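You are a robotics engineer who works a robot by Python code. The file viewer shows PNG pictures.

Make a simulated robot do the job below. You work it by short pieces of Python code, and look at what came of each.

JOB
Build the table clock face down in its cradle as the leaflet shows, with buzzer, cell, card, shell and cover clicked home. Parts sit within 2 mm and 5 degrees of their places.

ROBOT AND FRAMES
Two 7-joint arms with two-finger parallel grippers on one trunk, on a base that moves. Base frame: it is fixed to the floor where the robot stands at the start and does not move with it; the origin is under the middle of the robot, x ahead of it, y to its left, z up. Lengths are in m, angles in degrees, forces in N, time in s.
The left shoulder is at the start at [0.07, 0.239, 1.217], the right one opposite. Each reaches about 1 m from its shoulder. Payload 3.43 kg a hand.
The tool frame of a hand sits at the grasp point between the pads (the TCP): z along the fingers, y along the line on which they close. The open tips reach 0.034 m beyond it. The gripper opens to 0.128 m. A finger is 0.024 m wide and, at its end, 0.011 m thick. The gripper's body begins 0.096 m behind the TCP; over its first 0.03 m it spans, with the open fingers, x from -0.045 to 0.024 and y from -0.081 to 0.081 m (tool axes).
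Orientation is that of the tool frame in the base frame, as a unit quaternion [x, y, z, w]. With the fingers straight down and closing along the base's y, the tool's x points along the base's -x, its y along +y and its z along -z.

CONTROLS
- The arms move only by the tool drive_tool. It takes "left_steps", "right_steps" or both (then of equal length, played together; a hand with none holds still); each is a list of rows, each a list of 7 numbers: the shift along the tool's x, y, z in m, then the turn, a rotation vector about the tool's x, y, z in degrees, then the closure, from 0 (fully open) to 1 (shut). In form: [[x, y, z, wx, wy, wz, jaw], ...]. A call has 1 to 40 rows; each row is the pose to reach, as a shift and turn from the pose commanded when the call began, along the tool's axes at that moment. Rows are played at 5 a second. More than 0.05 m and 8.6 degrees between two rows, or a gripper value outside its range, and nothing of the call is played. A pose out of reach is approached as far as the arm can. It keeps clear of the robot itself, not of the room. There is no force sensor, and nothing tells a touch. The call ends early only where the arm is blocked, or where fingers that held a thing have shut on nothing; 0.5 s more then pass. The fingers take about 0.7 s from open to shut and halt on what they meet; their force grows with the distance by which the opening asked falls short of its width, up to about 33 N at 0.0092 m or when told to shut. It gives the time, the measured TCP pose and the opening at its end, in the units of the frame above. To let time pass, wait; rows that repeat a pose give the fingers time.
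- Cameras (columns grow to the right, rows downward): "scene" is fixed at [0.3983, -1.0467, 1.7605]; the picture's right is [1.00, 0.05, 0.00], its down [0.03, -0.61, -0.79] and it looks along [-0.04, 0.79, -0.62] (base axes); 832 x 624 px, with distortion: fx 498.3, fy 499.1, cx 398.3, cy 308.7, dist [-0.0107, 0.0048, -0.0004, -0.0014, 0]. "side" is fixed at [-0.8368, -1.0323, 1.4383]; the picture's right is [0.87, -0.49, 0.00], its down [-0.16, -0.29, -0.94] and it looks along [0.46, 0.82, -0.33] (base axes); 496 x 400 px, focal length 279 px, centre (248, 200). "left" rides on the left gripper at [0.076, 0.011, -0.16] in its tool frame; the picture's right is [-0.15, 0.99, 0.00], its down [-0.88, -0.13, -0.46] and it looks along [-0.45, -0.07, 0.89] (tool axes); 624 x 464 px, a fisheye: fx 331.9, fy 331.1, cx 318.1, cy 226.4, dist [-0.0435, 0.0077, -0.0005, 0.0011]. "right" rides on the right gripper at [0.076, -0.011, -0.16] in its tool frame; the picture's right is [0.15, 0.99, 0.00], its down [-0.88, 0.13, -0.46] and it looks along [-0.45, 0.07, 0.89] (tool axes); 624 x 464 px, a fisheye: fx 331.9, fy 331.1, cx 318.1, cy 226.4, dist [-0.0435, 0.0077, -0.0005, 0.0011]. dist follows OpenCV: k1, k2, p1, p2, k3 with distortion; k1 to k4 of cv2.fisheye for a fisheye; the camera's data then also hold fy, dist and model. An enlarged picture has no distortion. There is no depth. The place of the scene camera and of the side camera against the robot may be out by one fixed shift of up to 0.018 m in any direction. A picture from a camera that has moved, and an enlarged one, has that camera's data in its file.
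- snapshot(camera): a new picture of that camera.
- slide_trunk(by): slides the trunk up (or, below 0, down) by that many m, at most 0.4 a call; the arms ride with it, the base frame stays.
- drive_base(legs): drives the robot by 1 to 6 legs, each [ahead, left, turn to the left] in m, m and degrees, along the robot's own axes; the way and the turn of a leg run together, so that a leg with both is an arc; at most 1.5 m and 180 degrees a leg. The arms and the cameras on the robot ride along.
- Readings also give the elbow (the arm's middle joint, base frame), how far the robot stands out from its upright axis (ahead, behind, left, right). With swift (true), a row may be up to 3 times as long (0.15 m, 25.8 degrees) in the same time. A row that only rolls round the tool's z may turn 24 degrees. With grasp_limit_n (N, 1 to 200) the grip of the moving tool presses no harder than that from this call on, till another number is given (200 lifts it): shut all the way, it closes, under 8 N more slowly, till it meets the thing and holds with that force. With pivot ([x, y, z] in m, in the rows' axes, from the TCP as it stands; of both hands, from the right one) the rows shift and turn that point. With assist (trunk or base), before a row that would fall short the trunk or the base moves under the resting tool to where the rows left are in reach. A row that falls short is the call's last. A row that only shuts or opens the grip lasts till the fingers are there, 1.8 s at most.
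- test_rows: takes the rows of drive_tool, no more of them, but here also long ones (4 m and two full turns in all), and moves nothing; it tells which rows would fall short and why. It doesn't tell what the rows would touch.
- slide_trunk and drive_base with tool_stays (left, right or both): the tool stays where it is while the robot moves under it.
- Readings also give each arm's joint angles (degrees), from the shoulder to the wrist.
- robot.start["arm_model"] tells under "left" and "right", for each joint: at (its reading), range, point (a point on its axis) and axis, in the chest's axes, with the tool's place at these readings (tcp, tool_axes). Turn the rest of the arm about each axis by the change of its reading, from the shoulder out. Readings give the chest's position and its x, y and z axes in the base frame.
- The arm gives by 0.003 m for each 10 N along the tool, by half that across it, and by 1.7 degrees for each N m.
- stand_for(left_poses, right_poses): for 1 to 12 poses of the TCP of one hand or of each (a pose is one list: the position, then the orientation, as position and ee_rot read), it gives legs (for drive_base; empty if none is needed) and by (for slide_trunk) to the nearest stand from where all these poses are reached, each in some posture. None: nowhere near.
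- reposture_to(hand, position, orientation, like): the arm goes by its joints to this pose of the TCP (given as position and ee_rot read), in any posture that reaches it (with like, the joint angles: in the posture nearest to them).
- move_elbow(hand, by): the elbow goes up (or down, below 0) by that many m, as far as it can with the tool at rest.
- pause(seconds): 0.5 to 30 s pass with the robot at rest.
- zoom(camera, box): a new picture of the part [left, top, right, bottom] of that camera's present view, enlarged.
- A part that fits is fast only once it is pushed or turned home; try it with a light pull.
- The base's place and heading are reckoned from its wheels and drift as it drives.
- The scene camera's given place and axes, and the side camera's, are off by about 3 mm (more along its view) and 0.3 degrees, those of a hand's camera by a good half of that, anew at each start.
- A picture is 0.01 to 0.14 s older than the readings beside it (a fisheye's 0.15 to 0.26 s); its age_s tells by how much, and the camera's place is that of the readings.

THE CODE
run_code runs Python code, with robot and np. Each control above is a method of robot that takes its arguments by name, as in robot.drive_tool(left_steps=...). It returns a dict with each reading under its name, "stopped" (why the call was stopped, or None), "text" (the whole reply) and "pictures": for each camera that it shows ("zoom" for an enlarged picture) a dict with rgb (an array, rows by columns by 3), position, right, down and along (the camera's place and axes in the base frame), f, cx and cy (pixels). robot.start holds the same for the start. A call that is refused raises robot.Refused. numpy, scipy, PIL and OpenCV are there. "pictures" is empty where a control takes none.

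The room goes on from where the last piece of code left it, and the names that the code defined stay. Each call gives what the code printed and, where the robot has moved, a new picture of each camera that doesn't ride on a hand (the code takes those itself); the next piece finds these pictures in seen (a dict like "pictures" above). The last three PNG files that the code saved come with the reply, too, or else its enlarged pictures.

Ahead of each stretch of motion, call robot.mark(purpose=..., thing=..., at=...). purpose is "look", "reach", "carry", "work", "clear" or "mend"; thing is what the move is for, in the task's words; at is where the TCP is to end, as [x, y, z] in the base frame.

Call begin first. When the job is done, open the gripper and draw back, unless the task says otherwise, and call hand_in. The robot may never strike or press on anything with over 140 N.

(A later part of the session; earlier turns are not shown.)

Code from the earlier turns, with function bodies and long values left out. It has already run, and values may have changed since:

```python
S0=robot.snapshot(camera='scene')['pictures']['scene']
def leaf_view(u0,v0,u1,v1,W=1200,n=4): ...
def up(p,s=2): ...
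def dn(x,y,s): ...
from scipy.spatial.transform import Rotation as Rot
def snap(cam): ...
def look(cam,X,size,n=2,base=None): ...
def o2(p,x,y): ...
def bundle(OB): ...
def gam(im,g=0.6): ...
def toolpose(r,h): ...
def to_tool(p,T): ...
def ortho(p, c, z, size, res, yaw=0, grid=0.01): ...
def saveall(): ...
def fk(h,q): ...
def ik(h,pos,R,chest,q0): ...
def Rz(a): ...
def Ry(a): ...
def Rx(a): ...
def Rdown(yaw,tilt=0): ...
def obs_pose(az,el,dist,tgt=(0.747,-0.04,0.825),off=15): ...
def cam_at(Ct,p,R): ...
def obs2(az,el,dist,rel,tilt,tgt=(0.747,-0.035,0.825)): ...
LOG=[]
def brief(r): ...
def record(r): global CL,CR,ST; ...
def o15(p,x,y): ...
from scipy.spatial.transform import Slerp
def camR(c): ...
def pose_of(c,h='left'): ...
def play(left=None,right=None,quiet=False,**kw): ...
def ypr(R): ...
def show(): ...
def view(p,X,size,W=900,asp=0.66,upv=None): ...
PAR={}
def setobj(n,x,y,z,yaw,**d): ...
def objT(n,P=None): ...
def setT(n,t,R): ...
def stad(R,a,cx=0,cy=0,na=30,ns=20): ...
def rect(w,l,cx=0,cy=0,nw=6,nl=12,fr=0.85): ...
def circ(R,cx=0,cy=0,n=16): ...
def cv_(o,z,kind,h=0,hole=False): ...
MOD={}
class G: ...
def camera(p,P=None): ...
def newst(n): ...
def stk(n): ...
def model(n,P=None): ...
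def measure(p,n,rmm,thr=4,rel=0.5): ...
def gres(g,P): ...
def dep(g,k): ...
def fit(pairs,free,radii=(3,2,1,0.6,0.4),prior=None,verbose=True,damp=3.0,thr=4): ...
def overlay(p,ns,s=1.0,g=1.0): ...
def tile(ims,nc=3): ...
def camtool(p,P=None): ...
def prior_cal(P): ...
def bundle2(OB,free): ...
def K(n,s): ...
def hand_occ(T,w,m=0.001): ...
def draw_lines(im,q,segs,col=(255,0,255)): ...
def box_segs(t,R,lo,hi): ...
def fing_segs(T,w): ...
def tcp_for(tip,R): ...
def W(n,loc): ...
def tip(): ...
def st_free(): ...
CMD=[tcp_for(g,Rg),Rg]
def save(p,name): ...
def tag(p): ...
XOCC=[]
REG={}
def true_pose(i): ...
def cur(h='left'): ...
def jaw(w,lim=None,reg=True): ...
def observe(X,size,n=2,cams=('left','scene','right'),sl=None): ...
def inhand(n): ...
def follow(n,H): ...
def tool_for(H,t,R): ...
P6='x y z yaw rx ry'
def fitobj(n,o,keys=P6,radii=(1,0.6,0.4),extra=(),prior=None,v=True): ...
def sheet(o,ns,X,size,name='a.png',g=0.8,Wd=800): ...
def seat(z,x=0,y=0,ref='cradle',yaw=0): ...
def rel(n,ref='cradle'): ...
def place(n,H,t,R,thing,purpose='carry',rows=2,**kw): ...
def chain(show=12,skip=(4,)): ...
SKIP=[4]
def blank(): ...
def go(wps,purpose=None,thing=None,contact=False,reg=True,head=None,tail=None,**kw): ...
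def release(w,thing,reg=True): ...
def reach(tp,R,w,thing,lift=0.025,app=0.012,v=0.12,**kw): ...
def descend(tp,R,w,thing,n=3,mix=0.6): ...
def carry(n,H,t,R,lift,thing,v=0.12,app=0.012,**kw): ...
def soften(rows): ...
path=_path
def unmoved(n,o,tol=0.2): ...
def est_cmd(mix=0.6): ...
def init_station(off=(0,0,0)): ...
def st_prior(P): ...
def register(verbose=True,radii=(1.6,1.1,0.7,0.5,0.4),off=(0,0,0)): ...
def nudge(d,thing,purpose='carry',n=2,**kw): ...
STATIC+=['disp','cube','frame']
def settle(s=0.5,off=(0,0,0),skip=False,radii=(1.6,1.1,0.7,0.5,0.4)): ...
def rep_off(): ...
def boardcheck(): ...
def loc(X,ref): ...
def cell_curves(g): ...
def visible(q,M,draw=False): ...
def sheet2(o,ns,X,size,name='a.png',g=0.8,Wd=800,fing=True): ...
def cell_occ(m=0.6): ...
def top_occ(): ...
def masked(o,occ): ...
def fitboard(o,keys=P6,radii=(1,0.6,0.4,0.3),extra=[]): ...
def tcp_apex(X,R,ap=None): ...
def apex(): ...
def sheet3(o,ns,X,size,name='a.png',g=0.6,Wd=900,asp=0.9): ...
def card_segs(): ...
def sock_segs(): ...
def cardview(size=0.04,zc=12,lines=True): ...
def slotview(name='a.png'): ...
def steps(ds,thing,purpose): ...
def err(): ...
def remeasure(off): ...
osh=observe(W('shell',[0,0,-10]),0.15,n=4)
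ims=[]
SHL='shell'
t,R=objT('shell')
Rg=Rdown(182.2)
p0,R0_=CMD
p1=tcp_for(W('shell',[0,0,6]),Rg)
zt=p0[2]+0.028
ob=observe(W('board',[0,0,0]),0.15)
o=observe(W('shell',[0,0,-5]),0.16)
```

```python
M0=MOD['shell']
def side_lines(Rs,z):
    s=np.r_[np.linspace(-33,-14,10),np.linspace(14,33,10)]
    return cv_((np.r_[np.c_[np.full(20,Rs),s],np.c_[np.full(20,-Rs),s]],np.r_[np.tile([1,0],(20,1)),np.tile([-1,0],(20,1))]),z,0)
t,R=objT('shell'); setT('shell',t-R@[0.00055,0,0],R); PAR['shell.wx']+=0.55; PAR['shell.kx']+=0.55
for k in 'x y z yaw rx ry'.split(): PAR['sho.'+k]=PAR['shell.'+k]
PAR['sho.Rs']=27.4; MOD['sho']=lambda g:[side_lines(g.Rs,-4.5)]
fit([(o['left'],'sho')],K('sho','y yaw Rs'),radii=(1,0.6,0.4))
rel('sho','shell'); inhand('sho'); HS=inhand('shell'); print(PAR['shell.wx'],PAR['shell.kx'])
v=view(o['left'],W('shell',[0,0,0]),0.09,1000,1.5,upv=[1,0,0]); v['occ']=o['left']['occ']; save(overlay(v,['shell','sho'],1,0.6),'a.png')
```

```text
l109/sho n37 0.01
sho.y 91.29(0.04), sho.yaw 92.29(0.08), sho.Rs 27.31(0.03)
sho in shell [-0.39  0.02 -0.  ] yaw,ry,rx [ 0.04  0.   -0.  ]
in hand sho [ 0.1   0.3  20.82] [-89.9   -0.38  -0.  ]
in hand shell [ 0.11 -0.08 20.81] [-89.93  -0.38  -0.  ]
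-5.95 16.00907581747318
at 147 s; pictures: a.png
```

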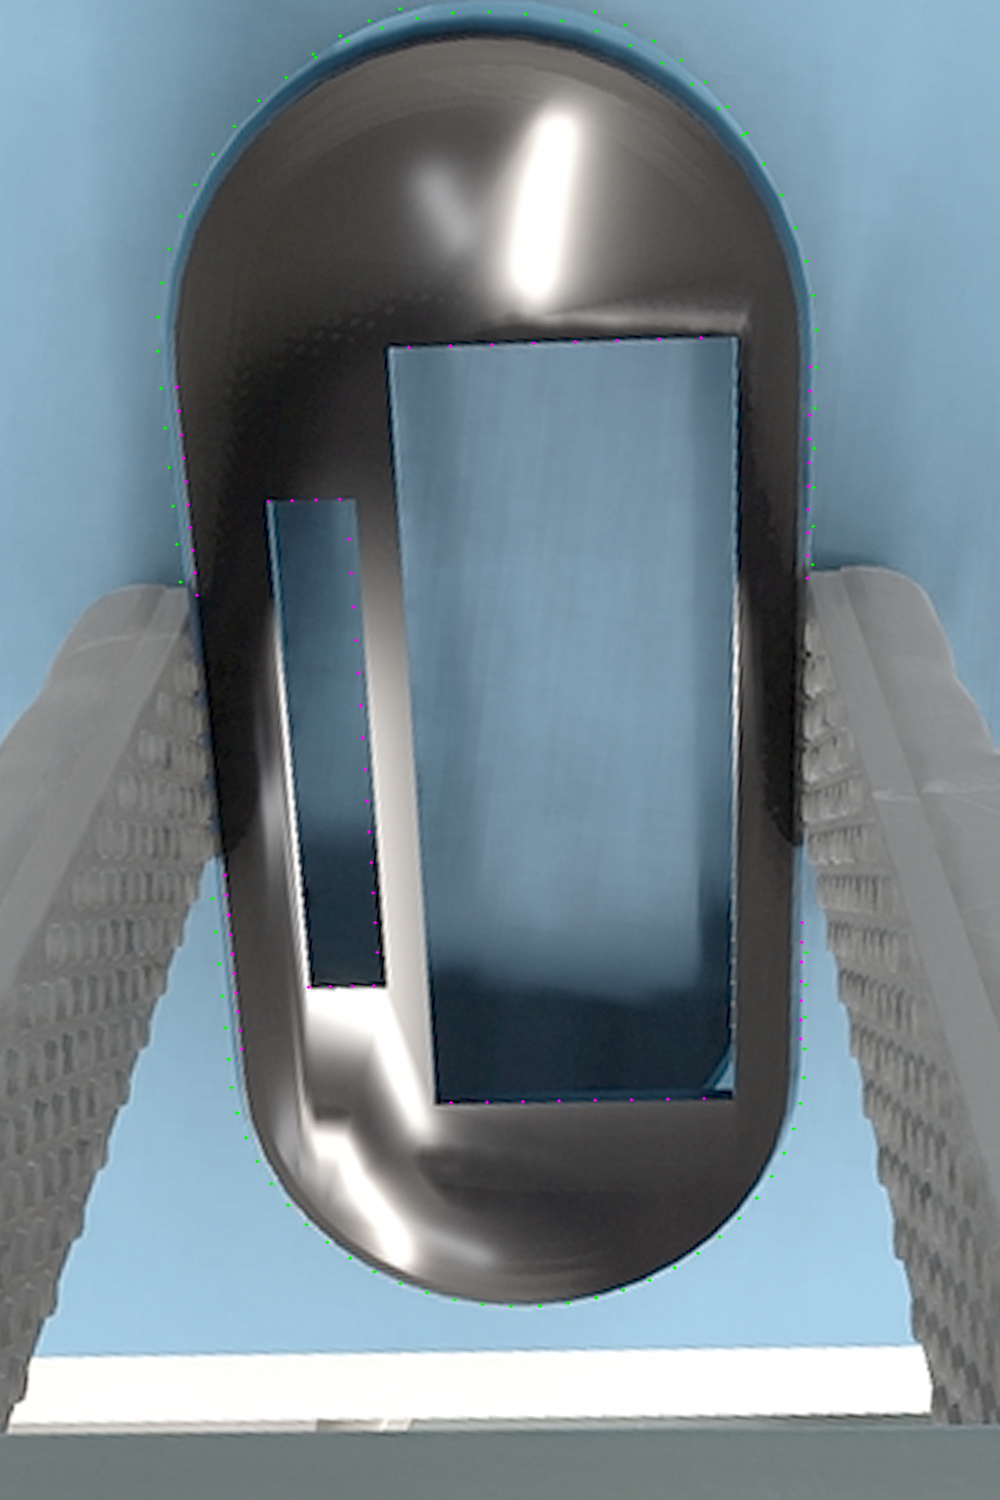

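```python
PAR['shell.kw']=7.5; PAR['shell.kx']=15.9
est_cmd(0.0); CMD[0]=CMD[0]+np.array([0,0.0007,0.0002]); p0,R0_=CMD
PAR['bezel.yaw']=1.9
p1,R1=tool_for(HS,*seat(32.5,0,0,ref='bezel')); zt=p0[2]+0.051
Rm=Slerp([0,1],Rot.from_matrix([R0_,R1]))(0.12).as_matrix()
wps=[(p0+[0,0,0.022],R0_,None),([*(p0[:2]+0.06*(p1[:2]-p0[:2])),zt],Rm,None),([p1[0],p1[1],zt],R1,None),(p1,R1,None)]
rows=path('left',wps,start=tuple(CMD),v=0.08,w=38,blend=0.012); print(len(rows),robot.test_rows(left_steps=rows)['text'], np.abs(np.diff(np.array(rows)[:,5])).max())
print(np.c_[np.array(rows)[:,:3]*1e3,np.array(rows)[:,5]].round(1))
```

```text
21 every row is in reach 7.048491184606007
[[  0.    0.   -2.2   0. ]
 [  0.    0.   -7.2   0. ]
 [  0.    0.2 -15.    0.2]
 [ -0.2   1.4 -25.5   1.8]
 [ -0.7   4.5 -38.6   6.2]
 [ -1.8  10.2 -49.   12. ]
 [ -3.7  20.  -51.   18.8]
 [ -5.8  30.7 -51.   25.9]
 [ -7.9  41.4 -51.   32.9]
 [-10.   52.2 -50.9  40. ]
 [-12.1  62.9 -50.9  47. ]
 [-14.2  73.6 -50.9  54.1]
 [-16.3  84.4 -50.9  61.1]
 [-18.3  95.1 -50.9  68.2]
 [-20.4 105.8 -50.9  75.2]
 [-22.5 116.5 -50.9  82.3]
 [-24.2 125.2 -49.4  88. ]
 [-24.9 128.5 -43.3  90.1]
 [-25.  128.8 -36.1  90.4]
 [-25.  128.8 -31.1  90.4]
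 [-25.  128.8 -29.   90.4]]
at 147 s; pictures: scene, side
```

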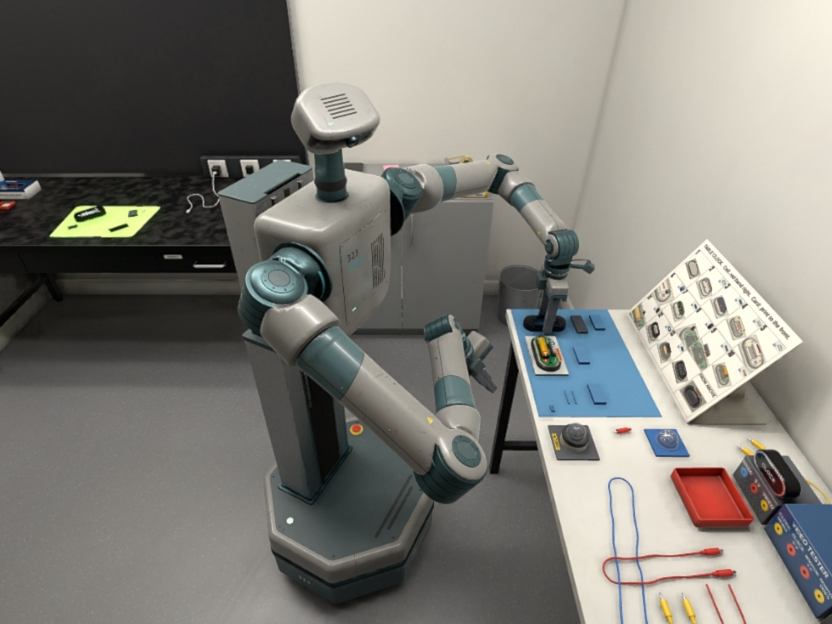

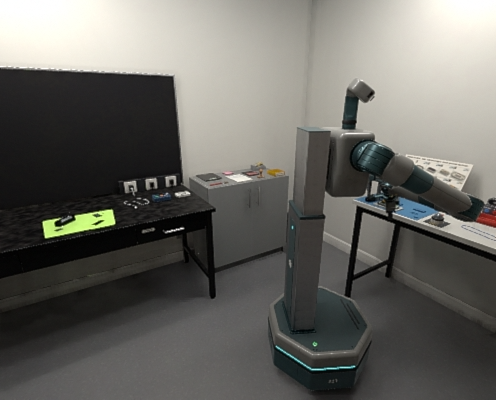

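```python
def shell_occ(m=0.5):
    t,R=objT('shell'); out=[]
    for a in (8,25,45,65,80):
        w=(27.7+m)*np.cos(np.radians(a))/1e3; l=(35+(27.7+m)*np.sin(np.radians(a)))/1e3
        out.append((t,R,np.array([-w-.0005,-l-.001,-.0225]),np.array([w+.0005,l+.001,-0.001])))
    return out
go(wps,'carry',SHL,contact=True,v=0.08,w=38,blend=0.012,reg=False)
def shellcheck(off=(0,0,0),pause=True,radii=(2.0,1.6,1.1,0.7,0.5,0.4)):
    setT('shell',CMD[0]+np.array(off)+CMD[1]@HS[0],CMD[1]@HS[1]); XOCC[:]=shell_occ()
    if pause: settle(off=off,radii=radii)
    else: register(False,radii,off=off)
    XOCC[:]=[]; follow('shell',HS)
    o=observe(W('shell',[0,0,-12]),0.17,n=3)
    fitobj('shell',masked(o,cell_occ()),P6); H=inhand('shell'); rel('shell','bezel')
    return o
o=shellcheck(radii=(3,2.0,1.6,1.1,0.7,0.5,0.4))
sheet2(o,['shell','bezel'],W('shell',[0,0,-15]),0.17,g=0.5)
save(tile([overlay(p,[n],1,0.8) for p,n in REG[len(LOG)]],3),'b.png')
```

```text
t 151.4 rows 21 w 0.0546 j [69.5, 57.7, -80.9, 120.2, -103.7, 87.8, -1.5]
t 151.9 w 0.0546
true tip [ 0.745  -0.0372  0.8397] ypr [91.99  0.13 -0.54] | true-reported [-0.5  -0.69  0.53] [-0.1   0.09  0.22] | true-aim [0.68 0.3  0.71] [-0.16  0.15  0.15]
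shell x 744.51(0.07), y -37.07(0.07), z 852.35(0.07), yaw 2.15(0.16), rx -0.02(0.08), ry -0.15(0.18) | left n25 0.02 scene n43 0.14 right n55 0.05
in hand shell [-0.04  0.45 21.38] [-89.84  -0.53  -0.28]
shell in bezel [ 0.17  0.48 32.63] yaw,ry,rx [ 0.25 -0.15 -0.02]
at 152 s; pictures: scene, side, a.png, b.png
```

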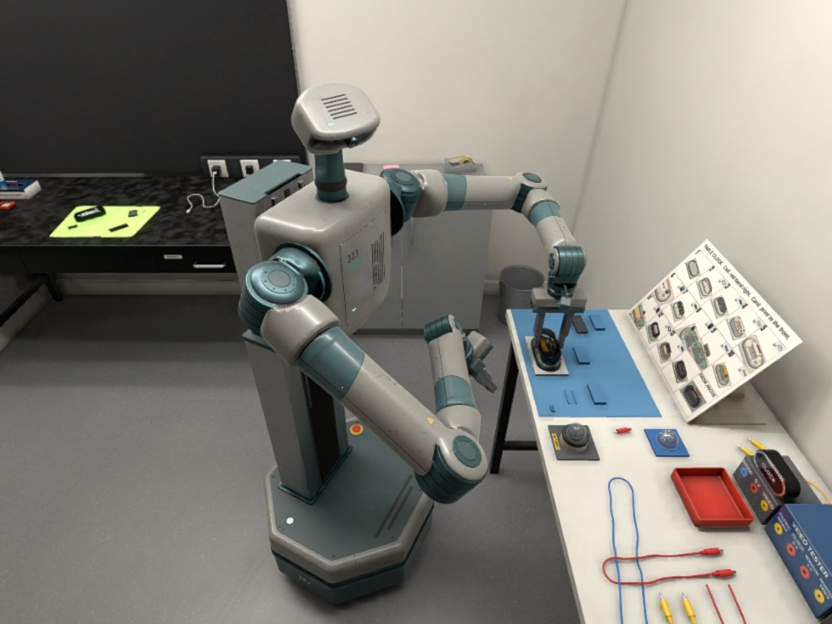

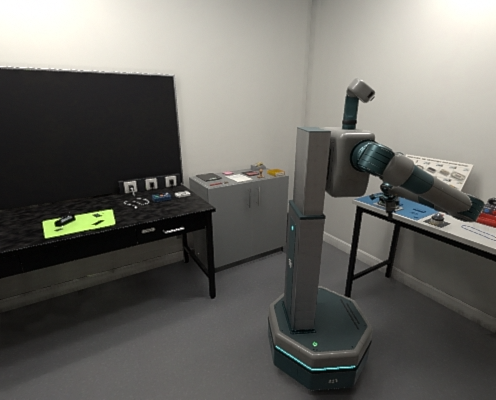

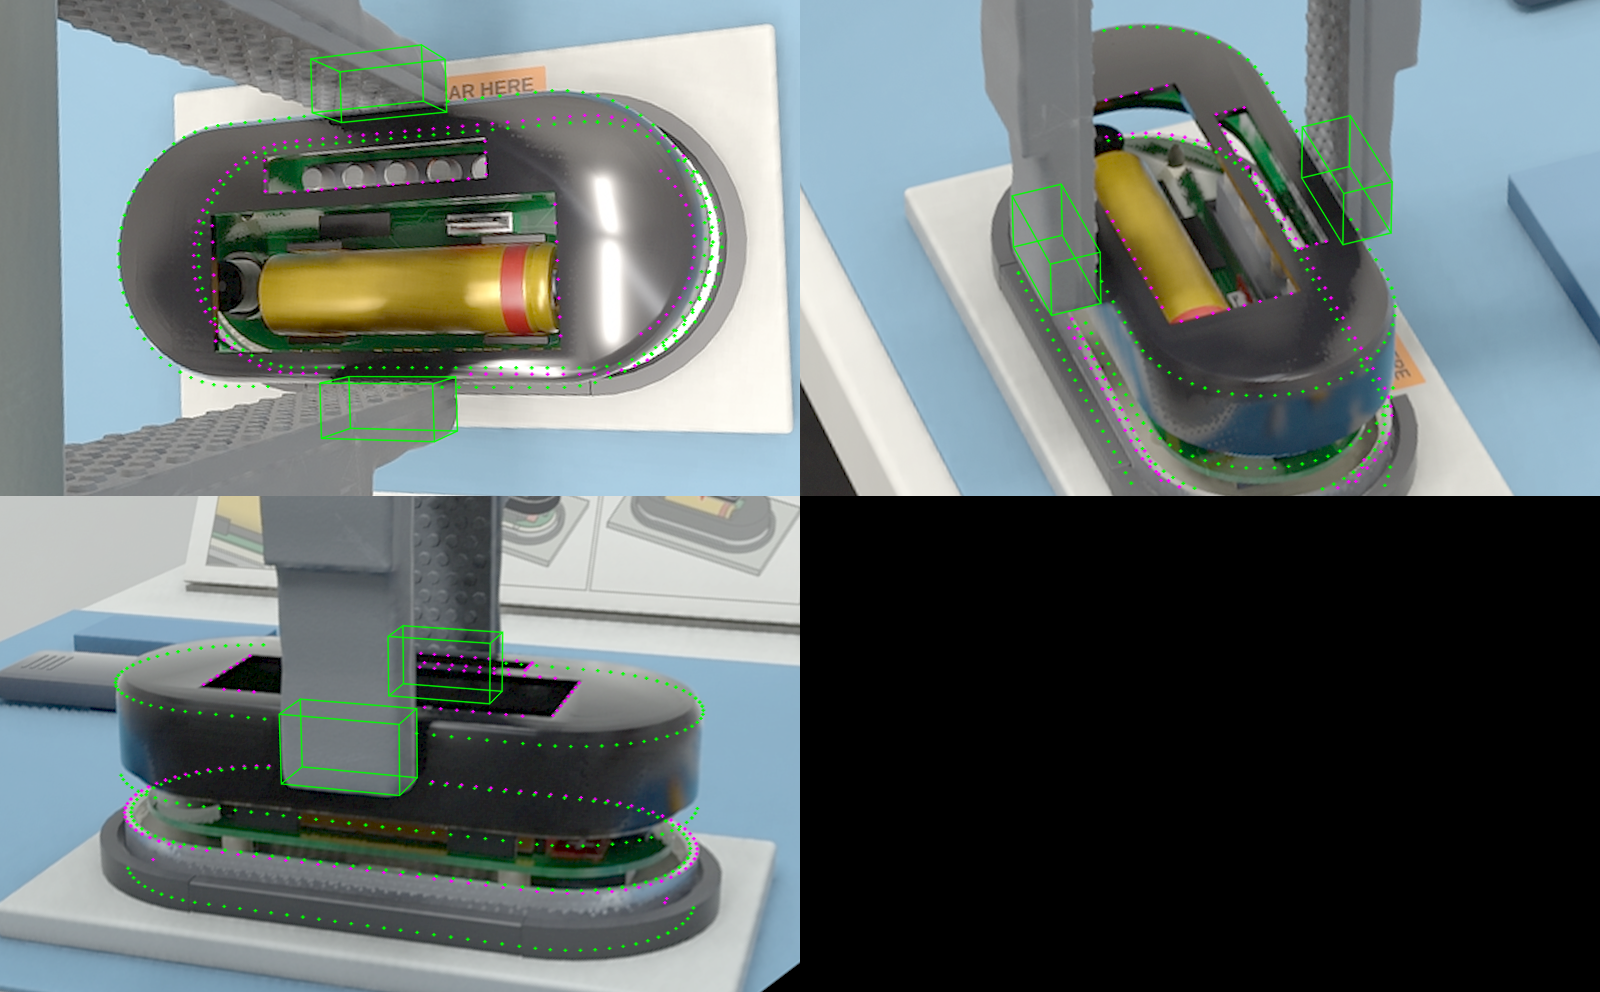

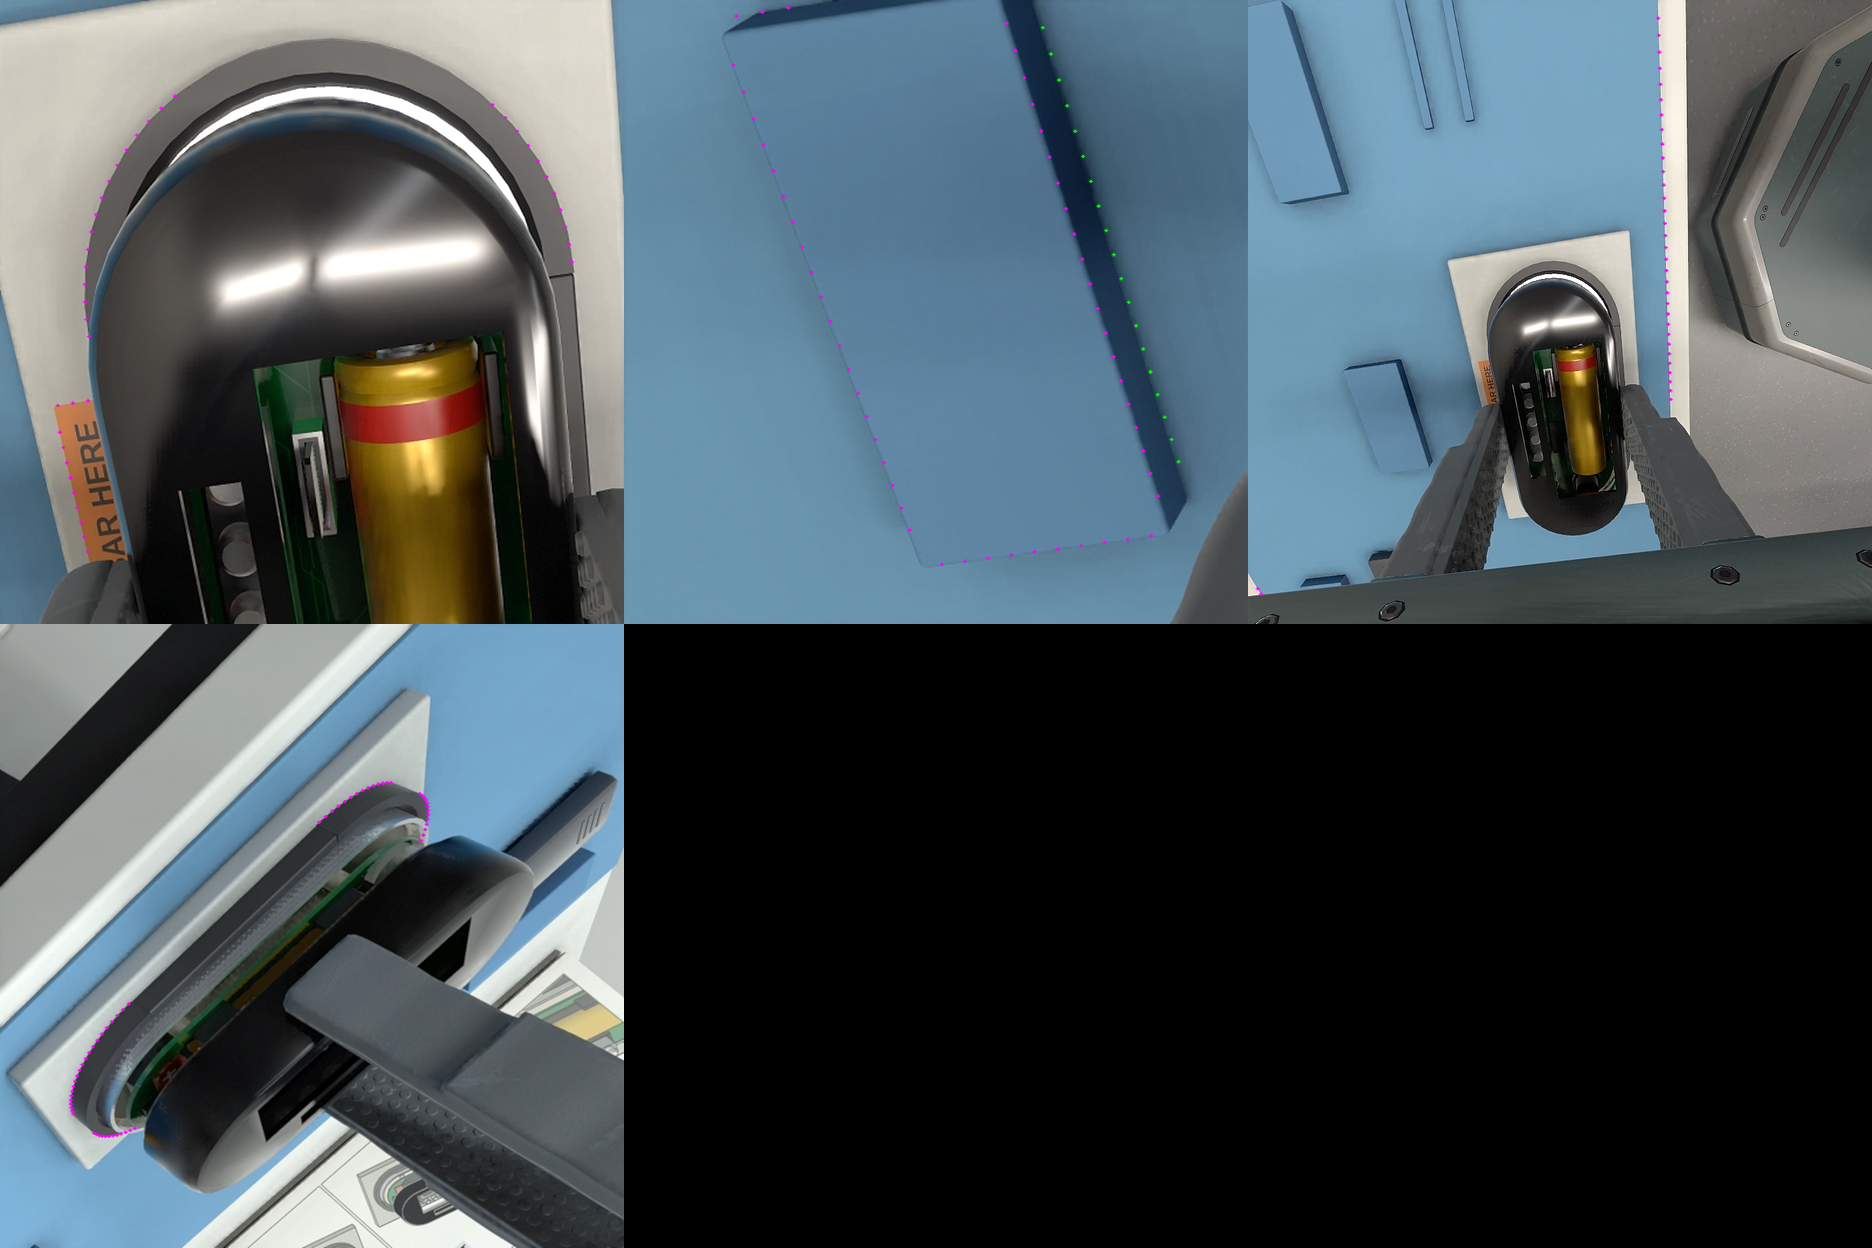

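```python
t,R=objT('shell'); setT('shell',t+R@[0.00045,0,0],R); PAR['shell.wx']-=0.45; PAR['shell.kx']-=0.45
HS=inhand('shell'); e0=err()
steps([[-0.3,-0.25,-1.5],[-0.5,-0.4,-4.5],[-0.5,-0.4,-7.5],[-0.5,-0.4,-9.6],[-0.5,-0.4,-11.0]],SHL,'carry')
o=shellcheck(off=e0); SKIP.append(len(LOG))
sheet2(o,['shell'],W('shell',[0,0,-12]),0.16,g=0.5,fing=False); save(np.zeros((8,8,3),np.uint8),'b.png')
```

```text
in hand shell [-0.04  0.   21.38] [-89.84  -0.53  -0.28]
t 153.2 w 0.0546
t 153.7 w 0.0546
true tip [ 0.7448 -0.0385  0.829 ] ypr [91.56  0.26 -0.61] | true-reported [-1.3  -1.07  0.42] [-0.08  0.15 -0.13] | true-aim [ 1.01 -0.58  0.97] [-0.24  0.27 -0.27]
shell x 744.84(0.07), y -38.25(0.07), z 841.38(0.07), yaw 1.59(0.17), rx 0.04(0.09), ry -0.24(0.18) | left n20 0.04 scene n36 0.05 right n46 0.05
in hand shell [-0.13 -0.   21.61] [-89.98  -0.64  -0.51]
shell in bezel [ 0.47 -0.72 21.66] yaw,ry,rx [-0.31 -0.24  0.03]
at 154 s; pictures: scene, side, a.png, b.png
```

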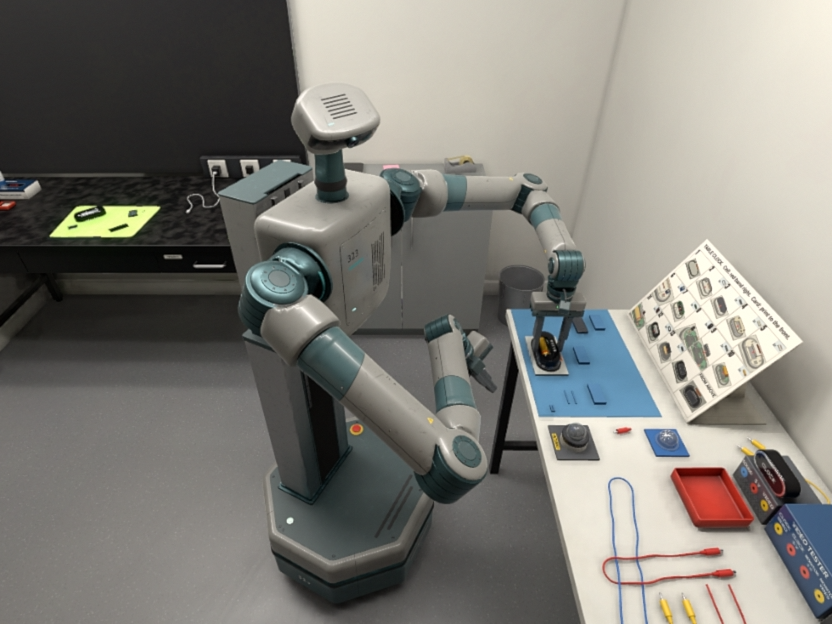

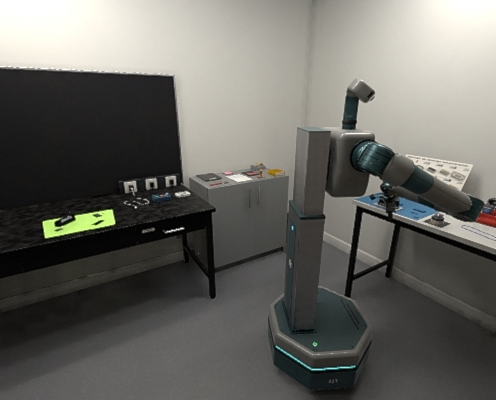

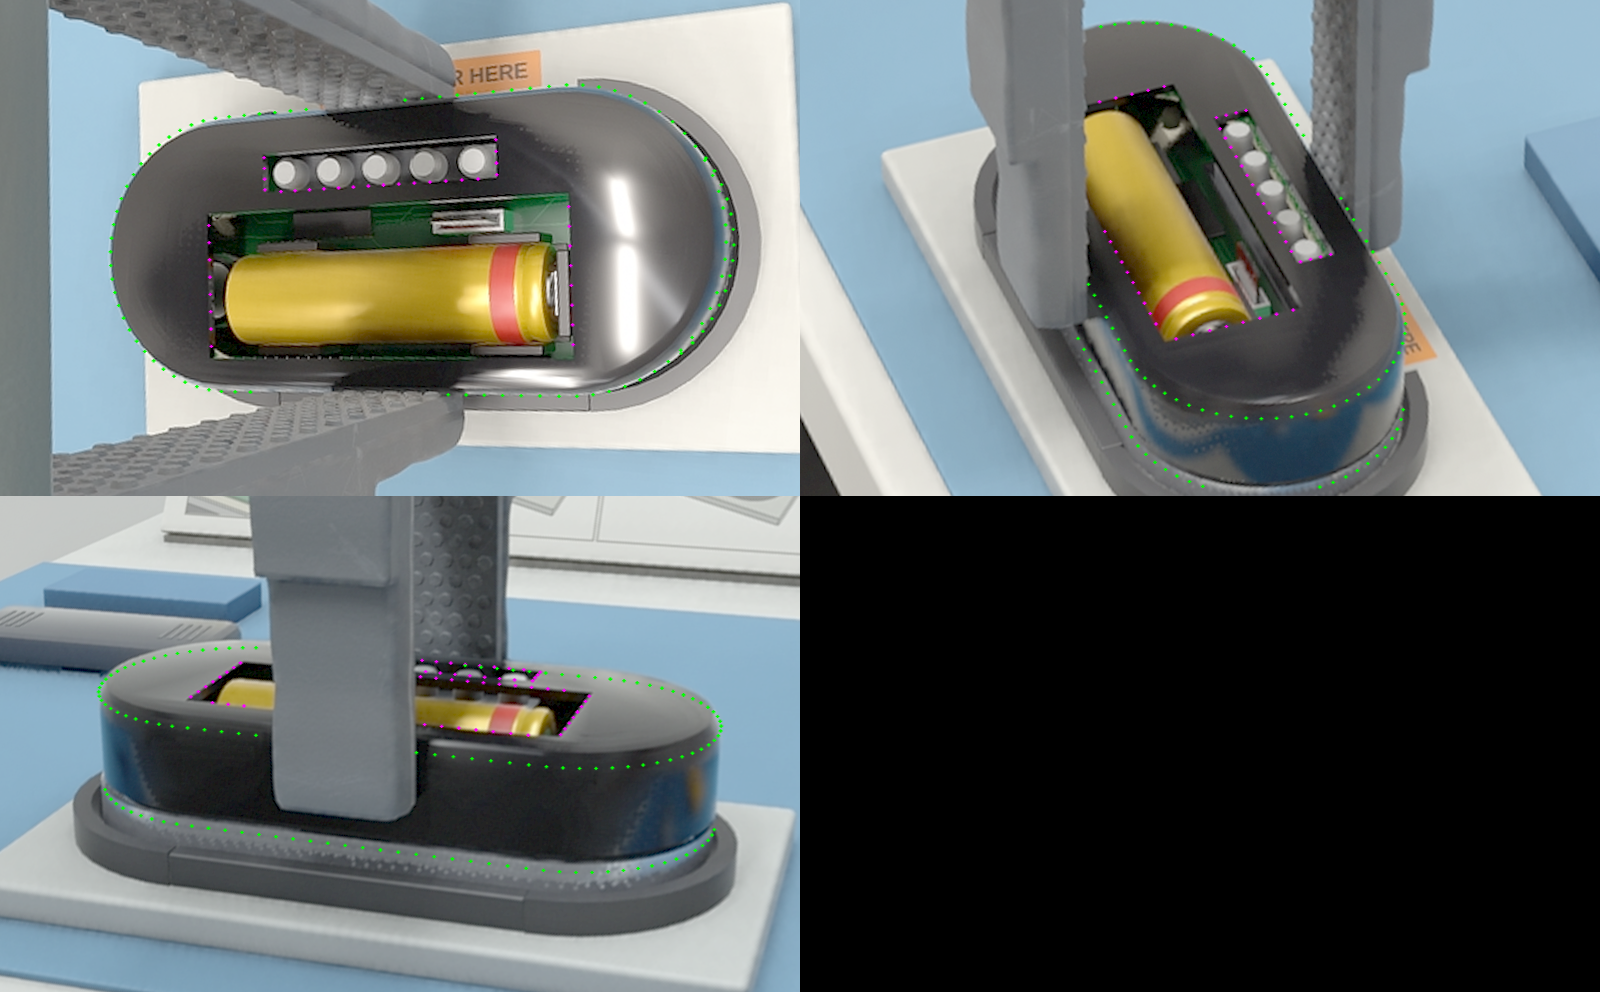

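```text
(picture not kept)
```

```python
def seam(name='a.png',g=0.45):
    ims=[]
    for cam,l,s in (('right',[-14,59,13],0.04),('right',[-28,0,13],0.04),('right',[5,-63,13],0.04),('right',[-24,-50,13],0.04),('scene',[-24,-48,13],0.05),('scene',[18,-56,13],0.05)):
        X=W('cradle',l); p=tag(look(cam,X,0.07 if cam=='right' else 0.15,4,CR if cam=='right' else S0))
        ims.append(gam(view(p,X,s,630,0.75,upv=[0,0,1])['rgb'],g))
    save(tile(ims,3),name)
seam()
```

```text
at 154 s; pictures: a.png
```

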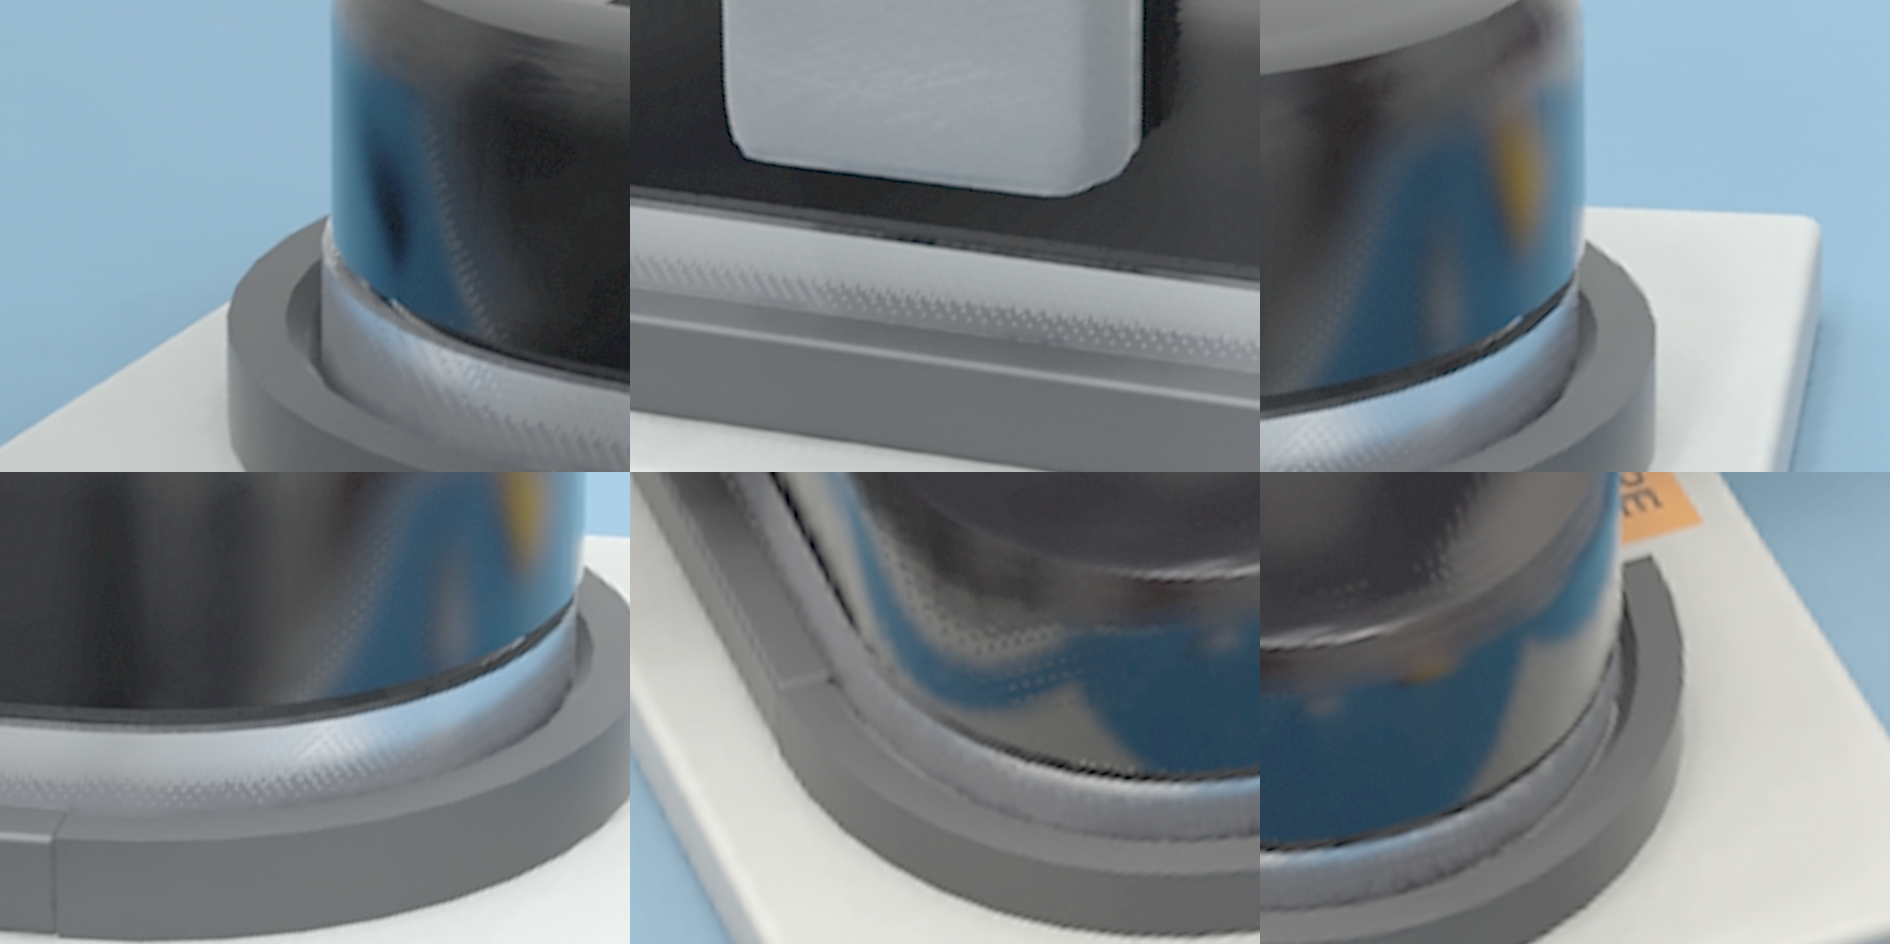

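```python
HS=inhand('shell'); e0=err()
steps([[-0.3,0.6,-0.4],[-0.3,0.6,-2.2],[-0.3,0.6,-4.2]],SHL,'work')
o=shellcheck(off=e0+np.array([0,0,3.2])/1e3); SKIP.append(len(LOG)); print('extra',(err()-e0)*1e3)
seam(); sheet2(o,['shell'],W('shell',[0,0,-12]),0.16,name='b.png',g=0.5,fing=False)
```

```text
in hand shell [-0.13 -0.   21.61] [-89.98  -0.64  -0.51]
t 154.5 w 0.0546
t 155.0 w 0.0546
true tip [ 0.7442 -0.0376  0.8277] ypr [91.63  0.28 -0.37] | true-reported [-0.01 -0.91  0.81] [-0.05  0.21 -0.02] | true-aim [ 0.72 -0.22  3.84] [ 0.01  0.29 -0.2 ]
shell x 744.34(0.07), y -37.31(0.08), z 839.89(0.08), yaw 1.59(0.17), rx 0.22(0.10), ry -0.25(0.17) | left n23 0.09 scene n35 0.08 right n43 0.07
in hand shell [-0.18 -0.11 21.78] [-90.04  -0.57  -0.54]
shell in bezel [-0.01  0.24 20.17] yaw,ry,rx [-0.31 -0.26  0.21]
extra [-0.2912  0.3568  2.8754]
at 155 s; pictures: scene, side, a.png, b.png
```

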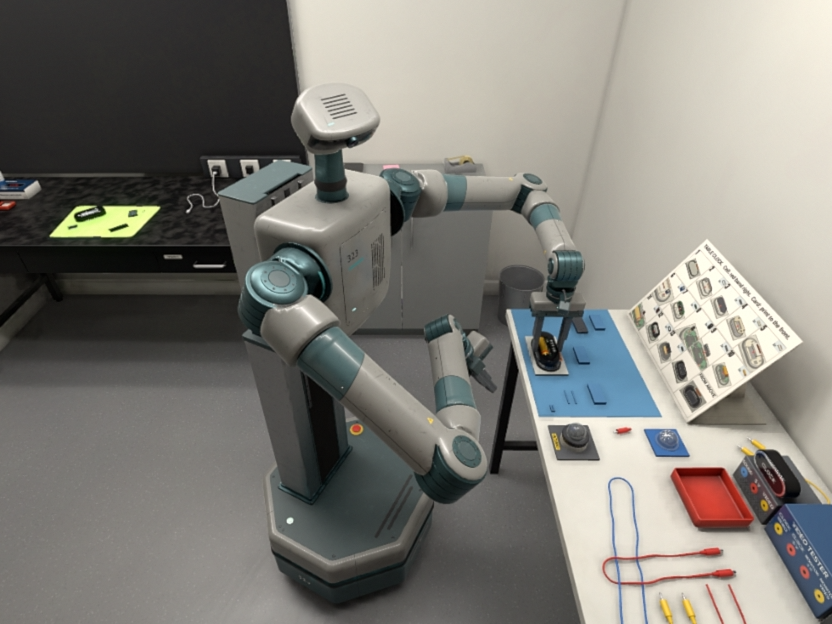

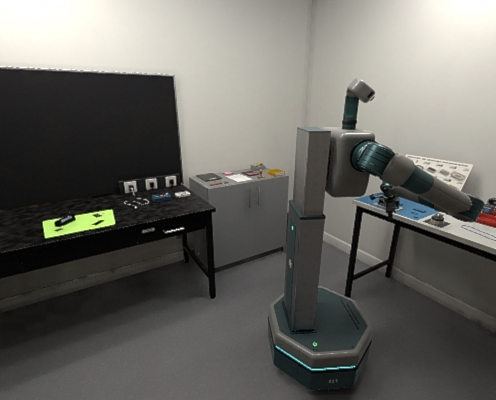

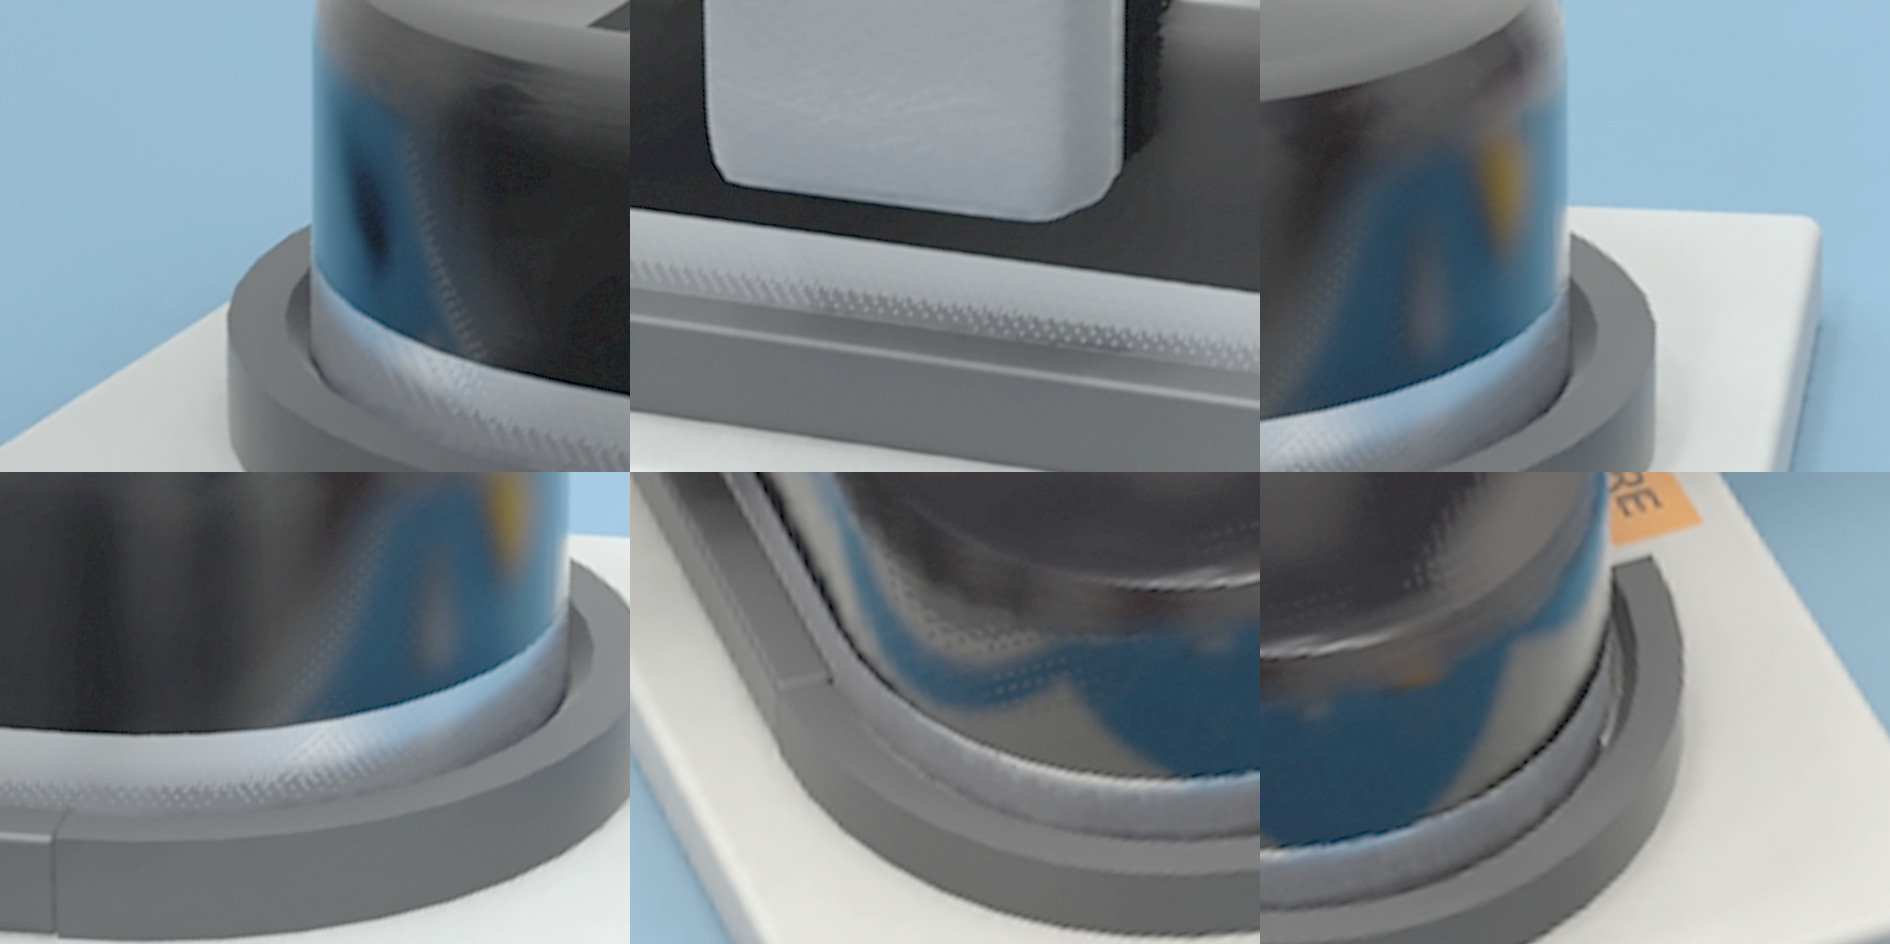

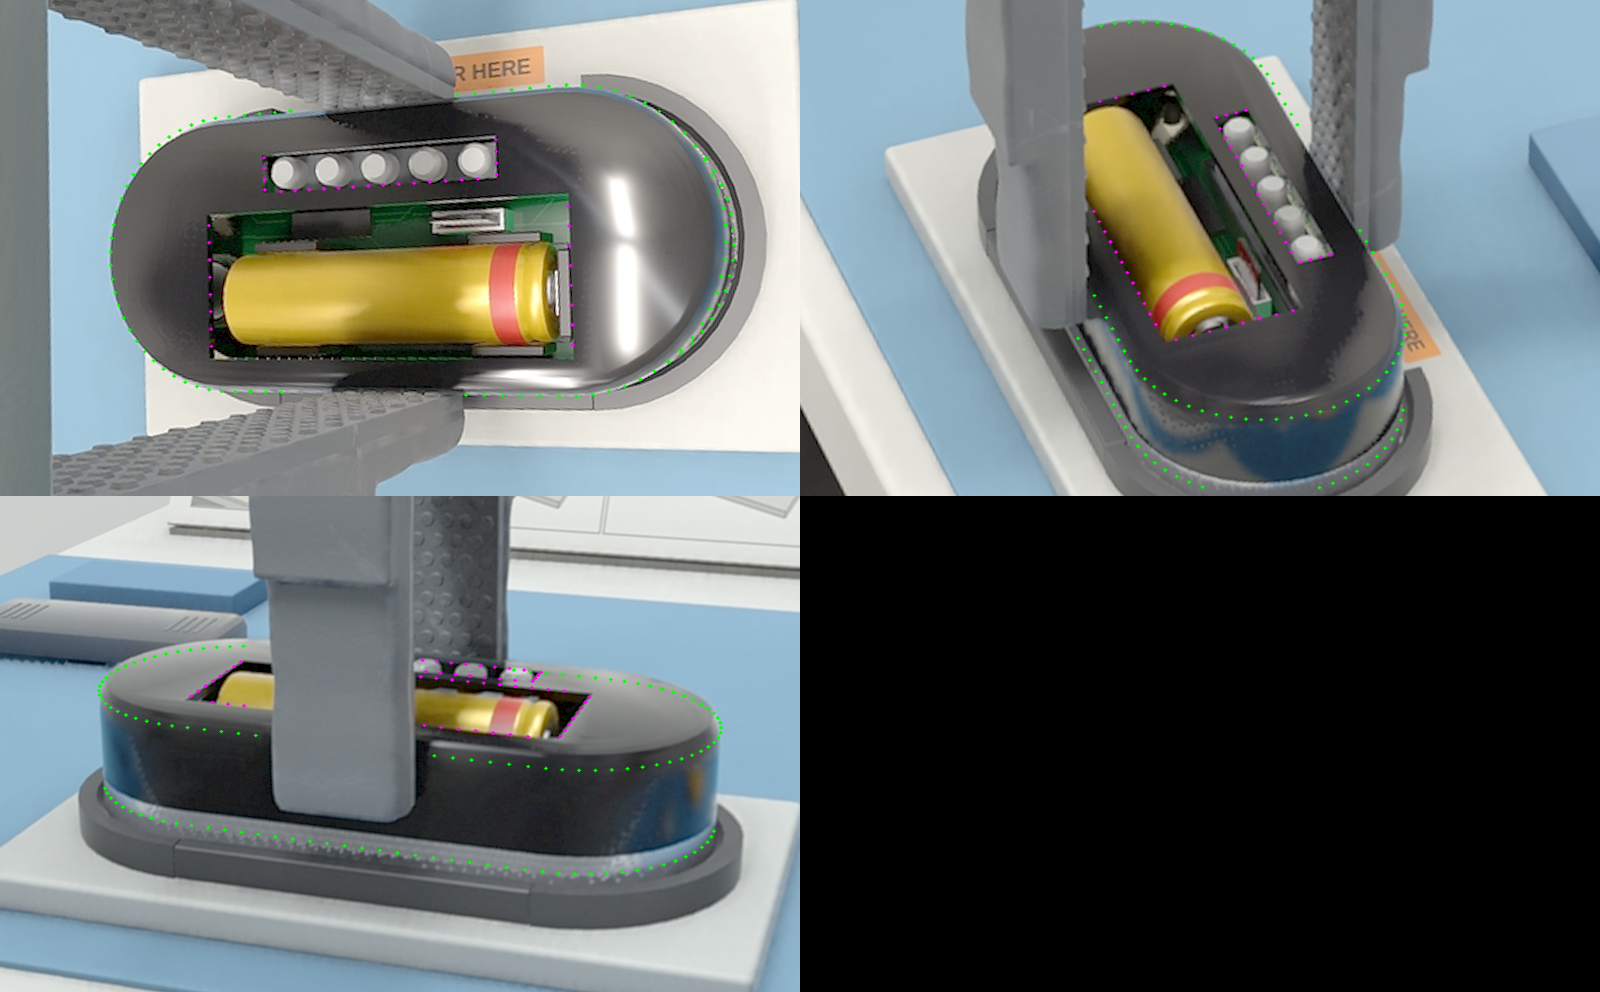

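```python
steps([[0,0,1.8],[0,0,3.8],[0,0,5.6]],SHL,'work')
o=shellcheck(off=e0+np.array([-0.2,0.3,-0.8])/1e3); SKIP.append(len(LOG)); print('extra',(err()-e0)*1e3)
seam(); sheet2(o,['shell'],W('shell',[0,0,-12]),0.16,name='b.png',g=0.5,fing=False)
```

```text
t 156.0 w 0.0546
t 156.5 w 0.0546
true tip [ 0.744  -0.0371  0.8304] ypr [91.7   0.03 -0.63] | true-reported [ 0.23 -0.12  2.  ] [-0.05  0.18  0.03] | true-aim [0.51 0.22 0.93] [-0.25  0.04 -0.13]
shell x 744.10(0.08), y -36.78(0.08), z 842.58(0.07), yaw 1.52(0.18), rx -0.08(0.09), ry -0.56(0.17) | left n22 0.09 scene n35 0.08 right n51 0.04
in hand shell [-0.21 -0.13 21.78] [-90.18  -0.54  -0.59]
shell in bezel [-0.23  0.78 22.86] yaw,ry,rx [-0.38 -0.55 -0.1 ]
extra [-0.5012  0.7961 -0.0306]
at 157 s; pictures: scene, side, a.png, b.png
```

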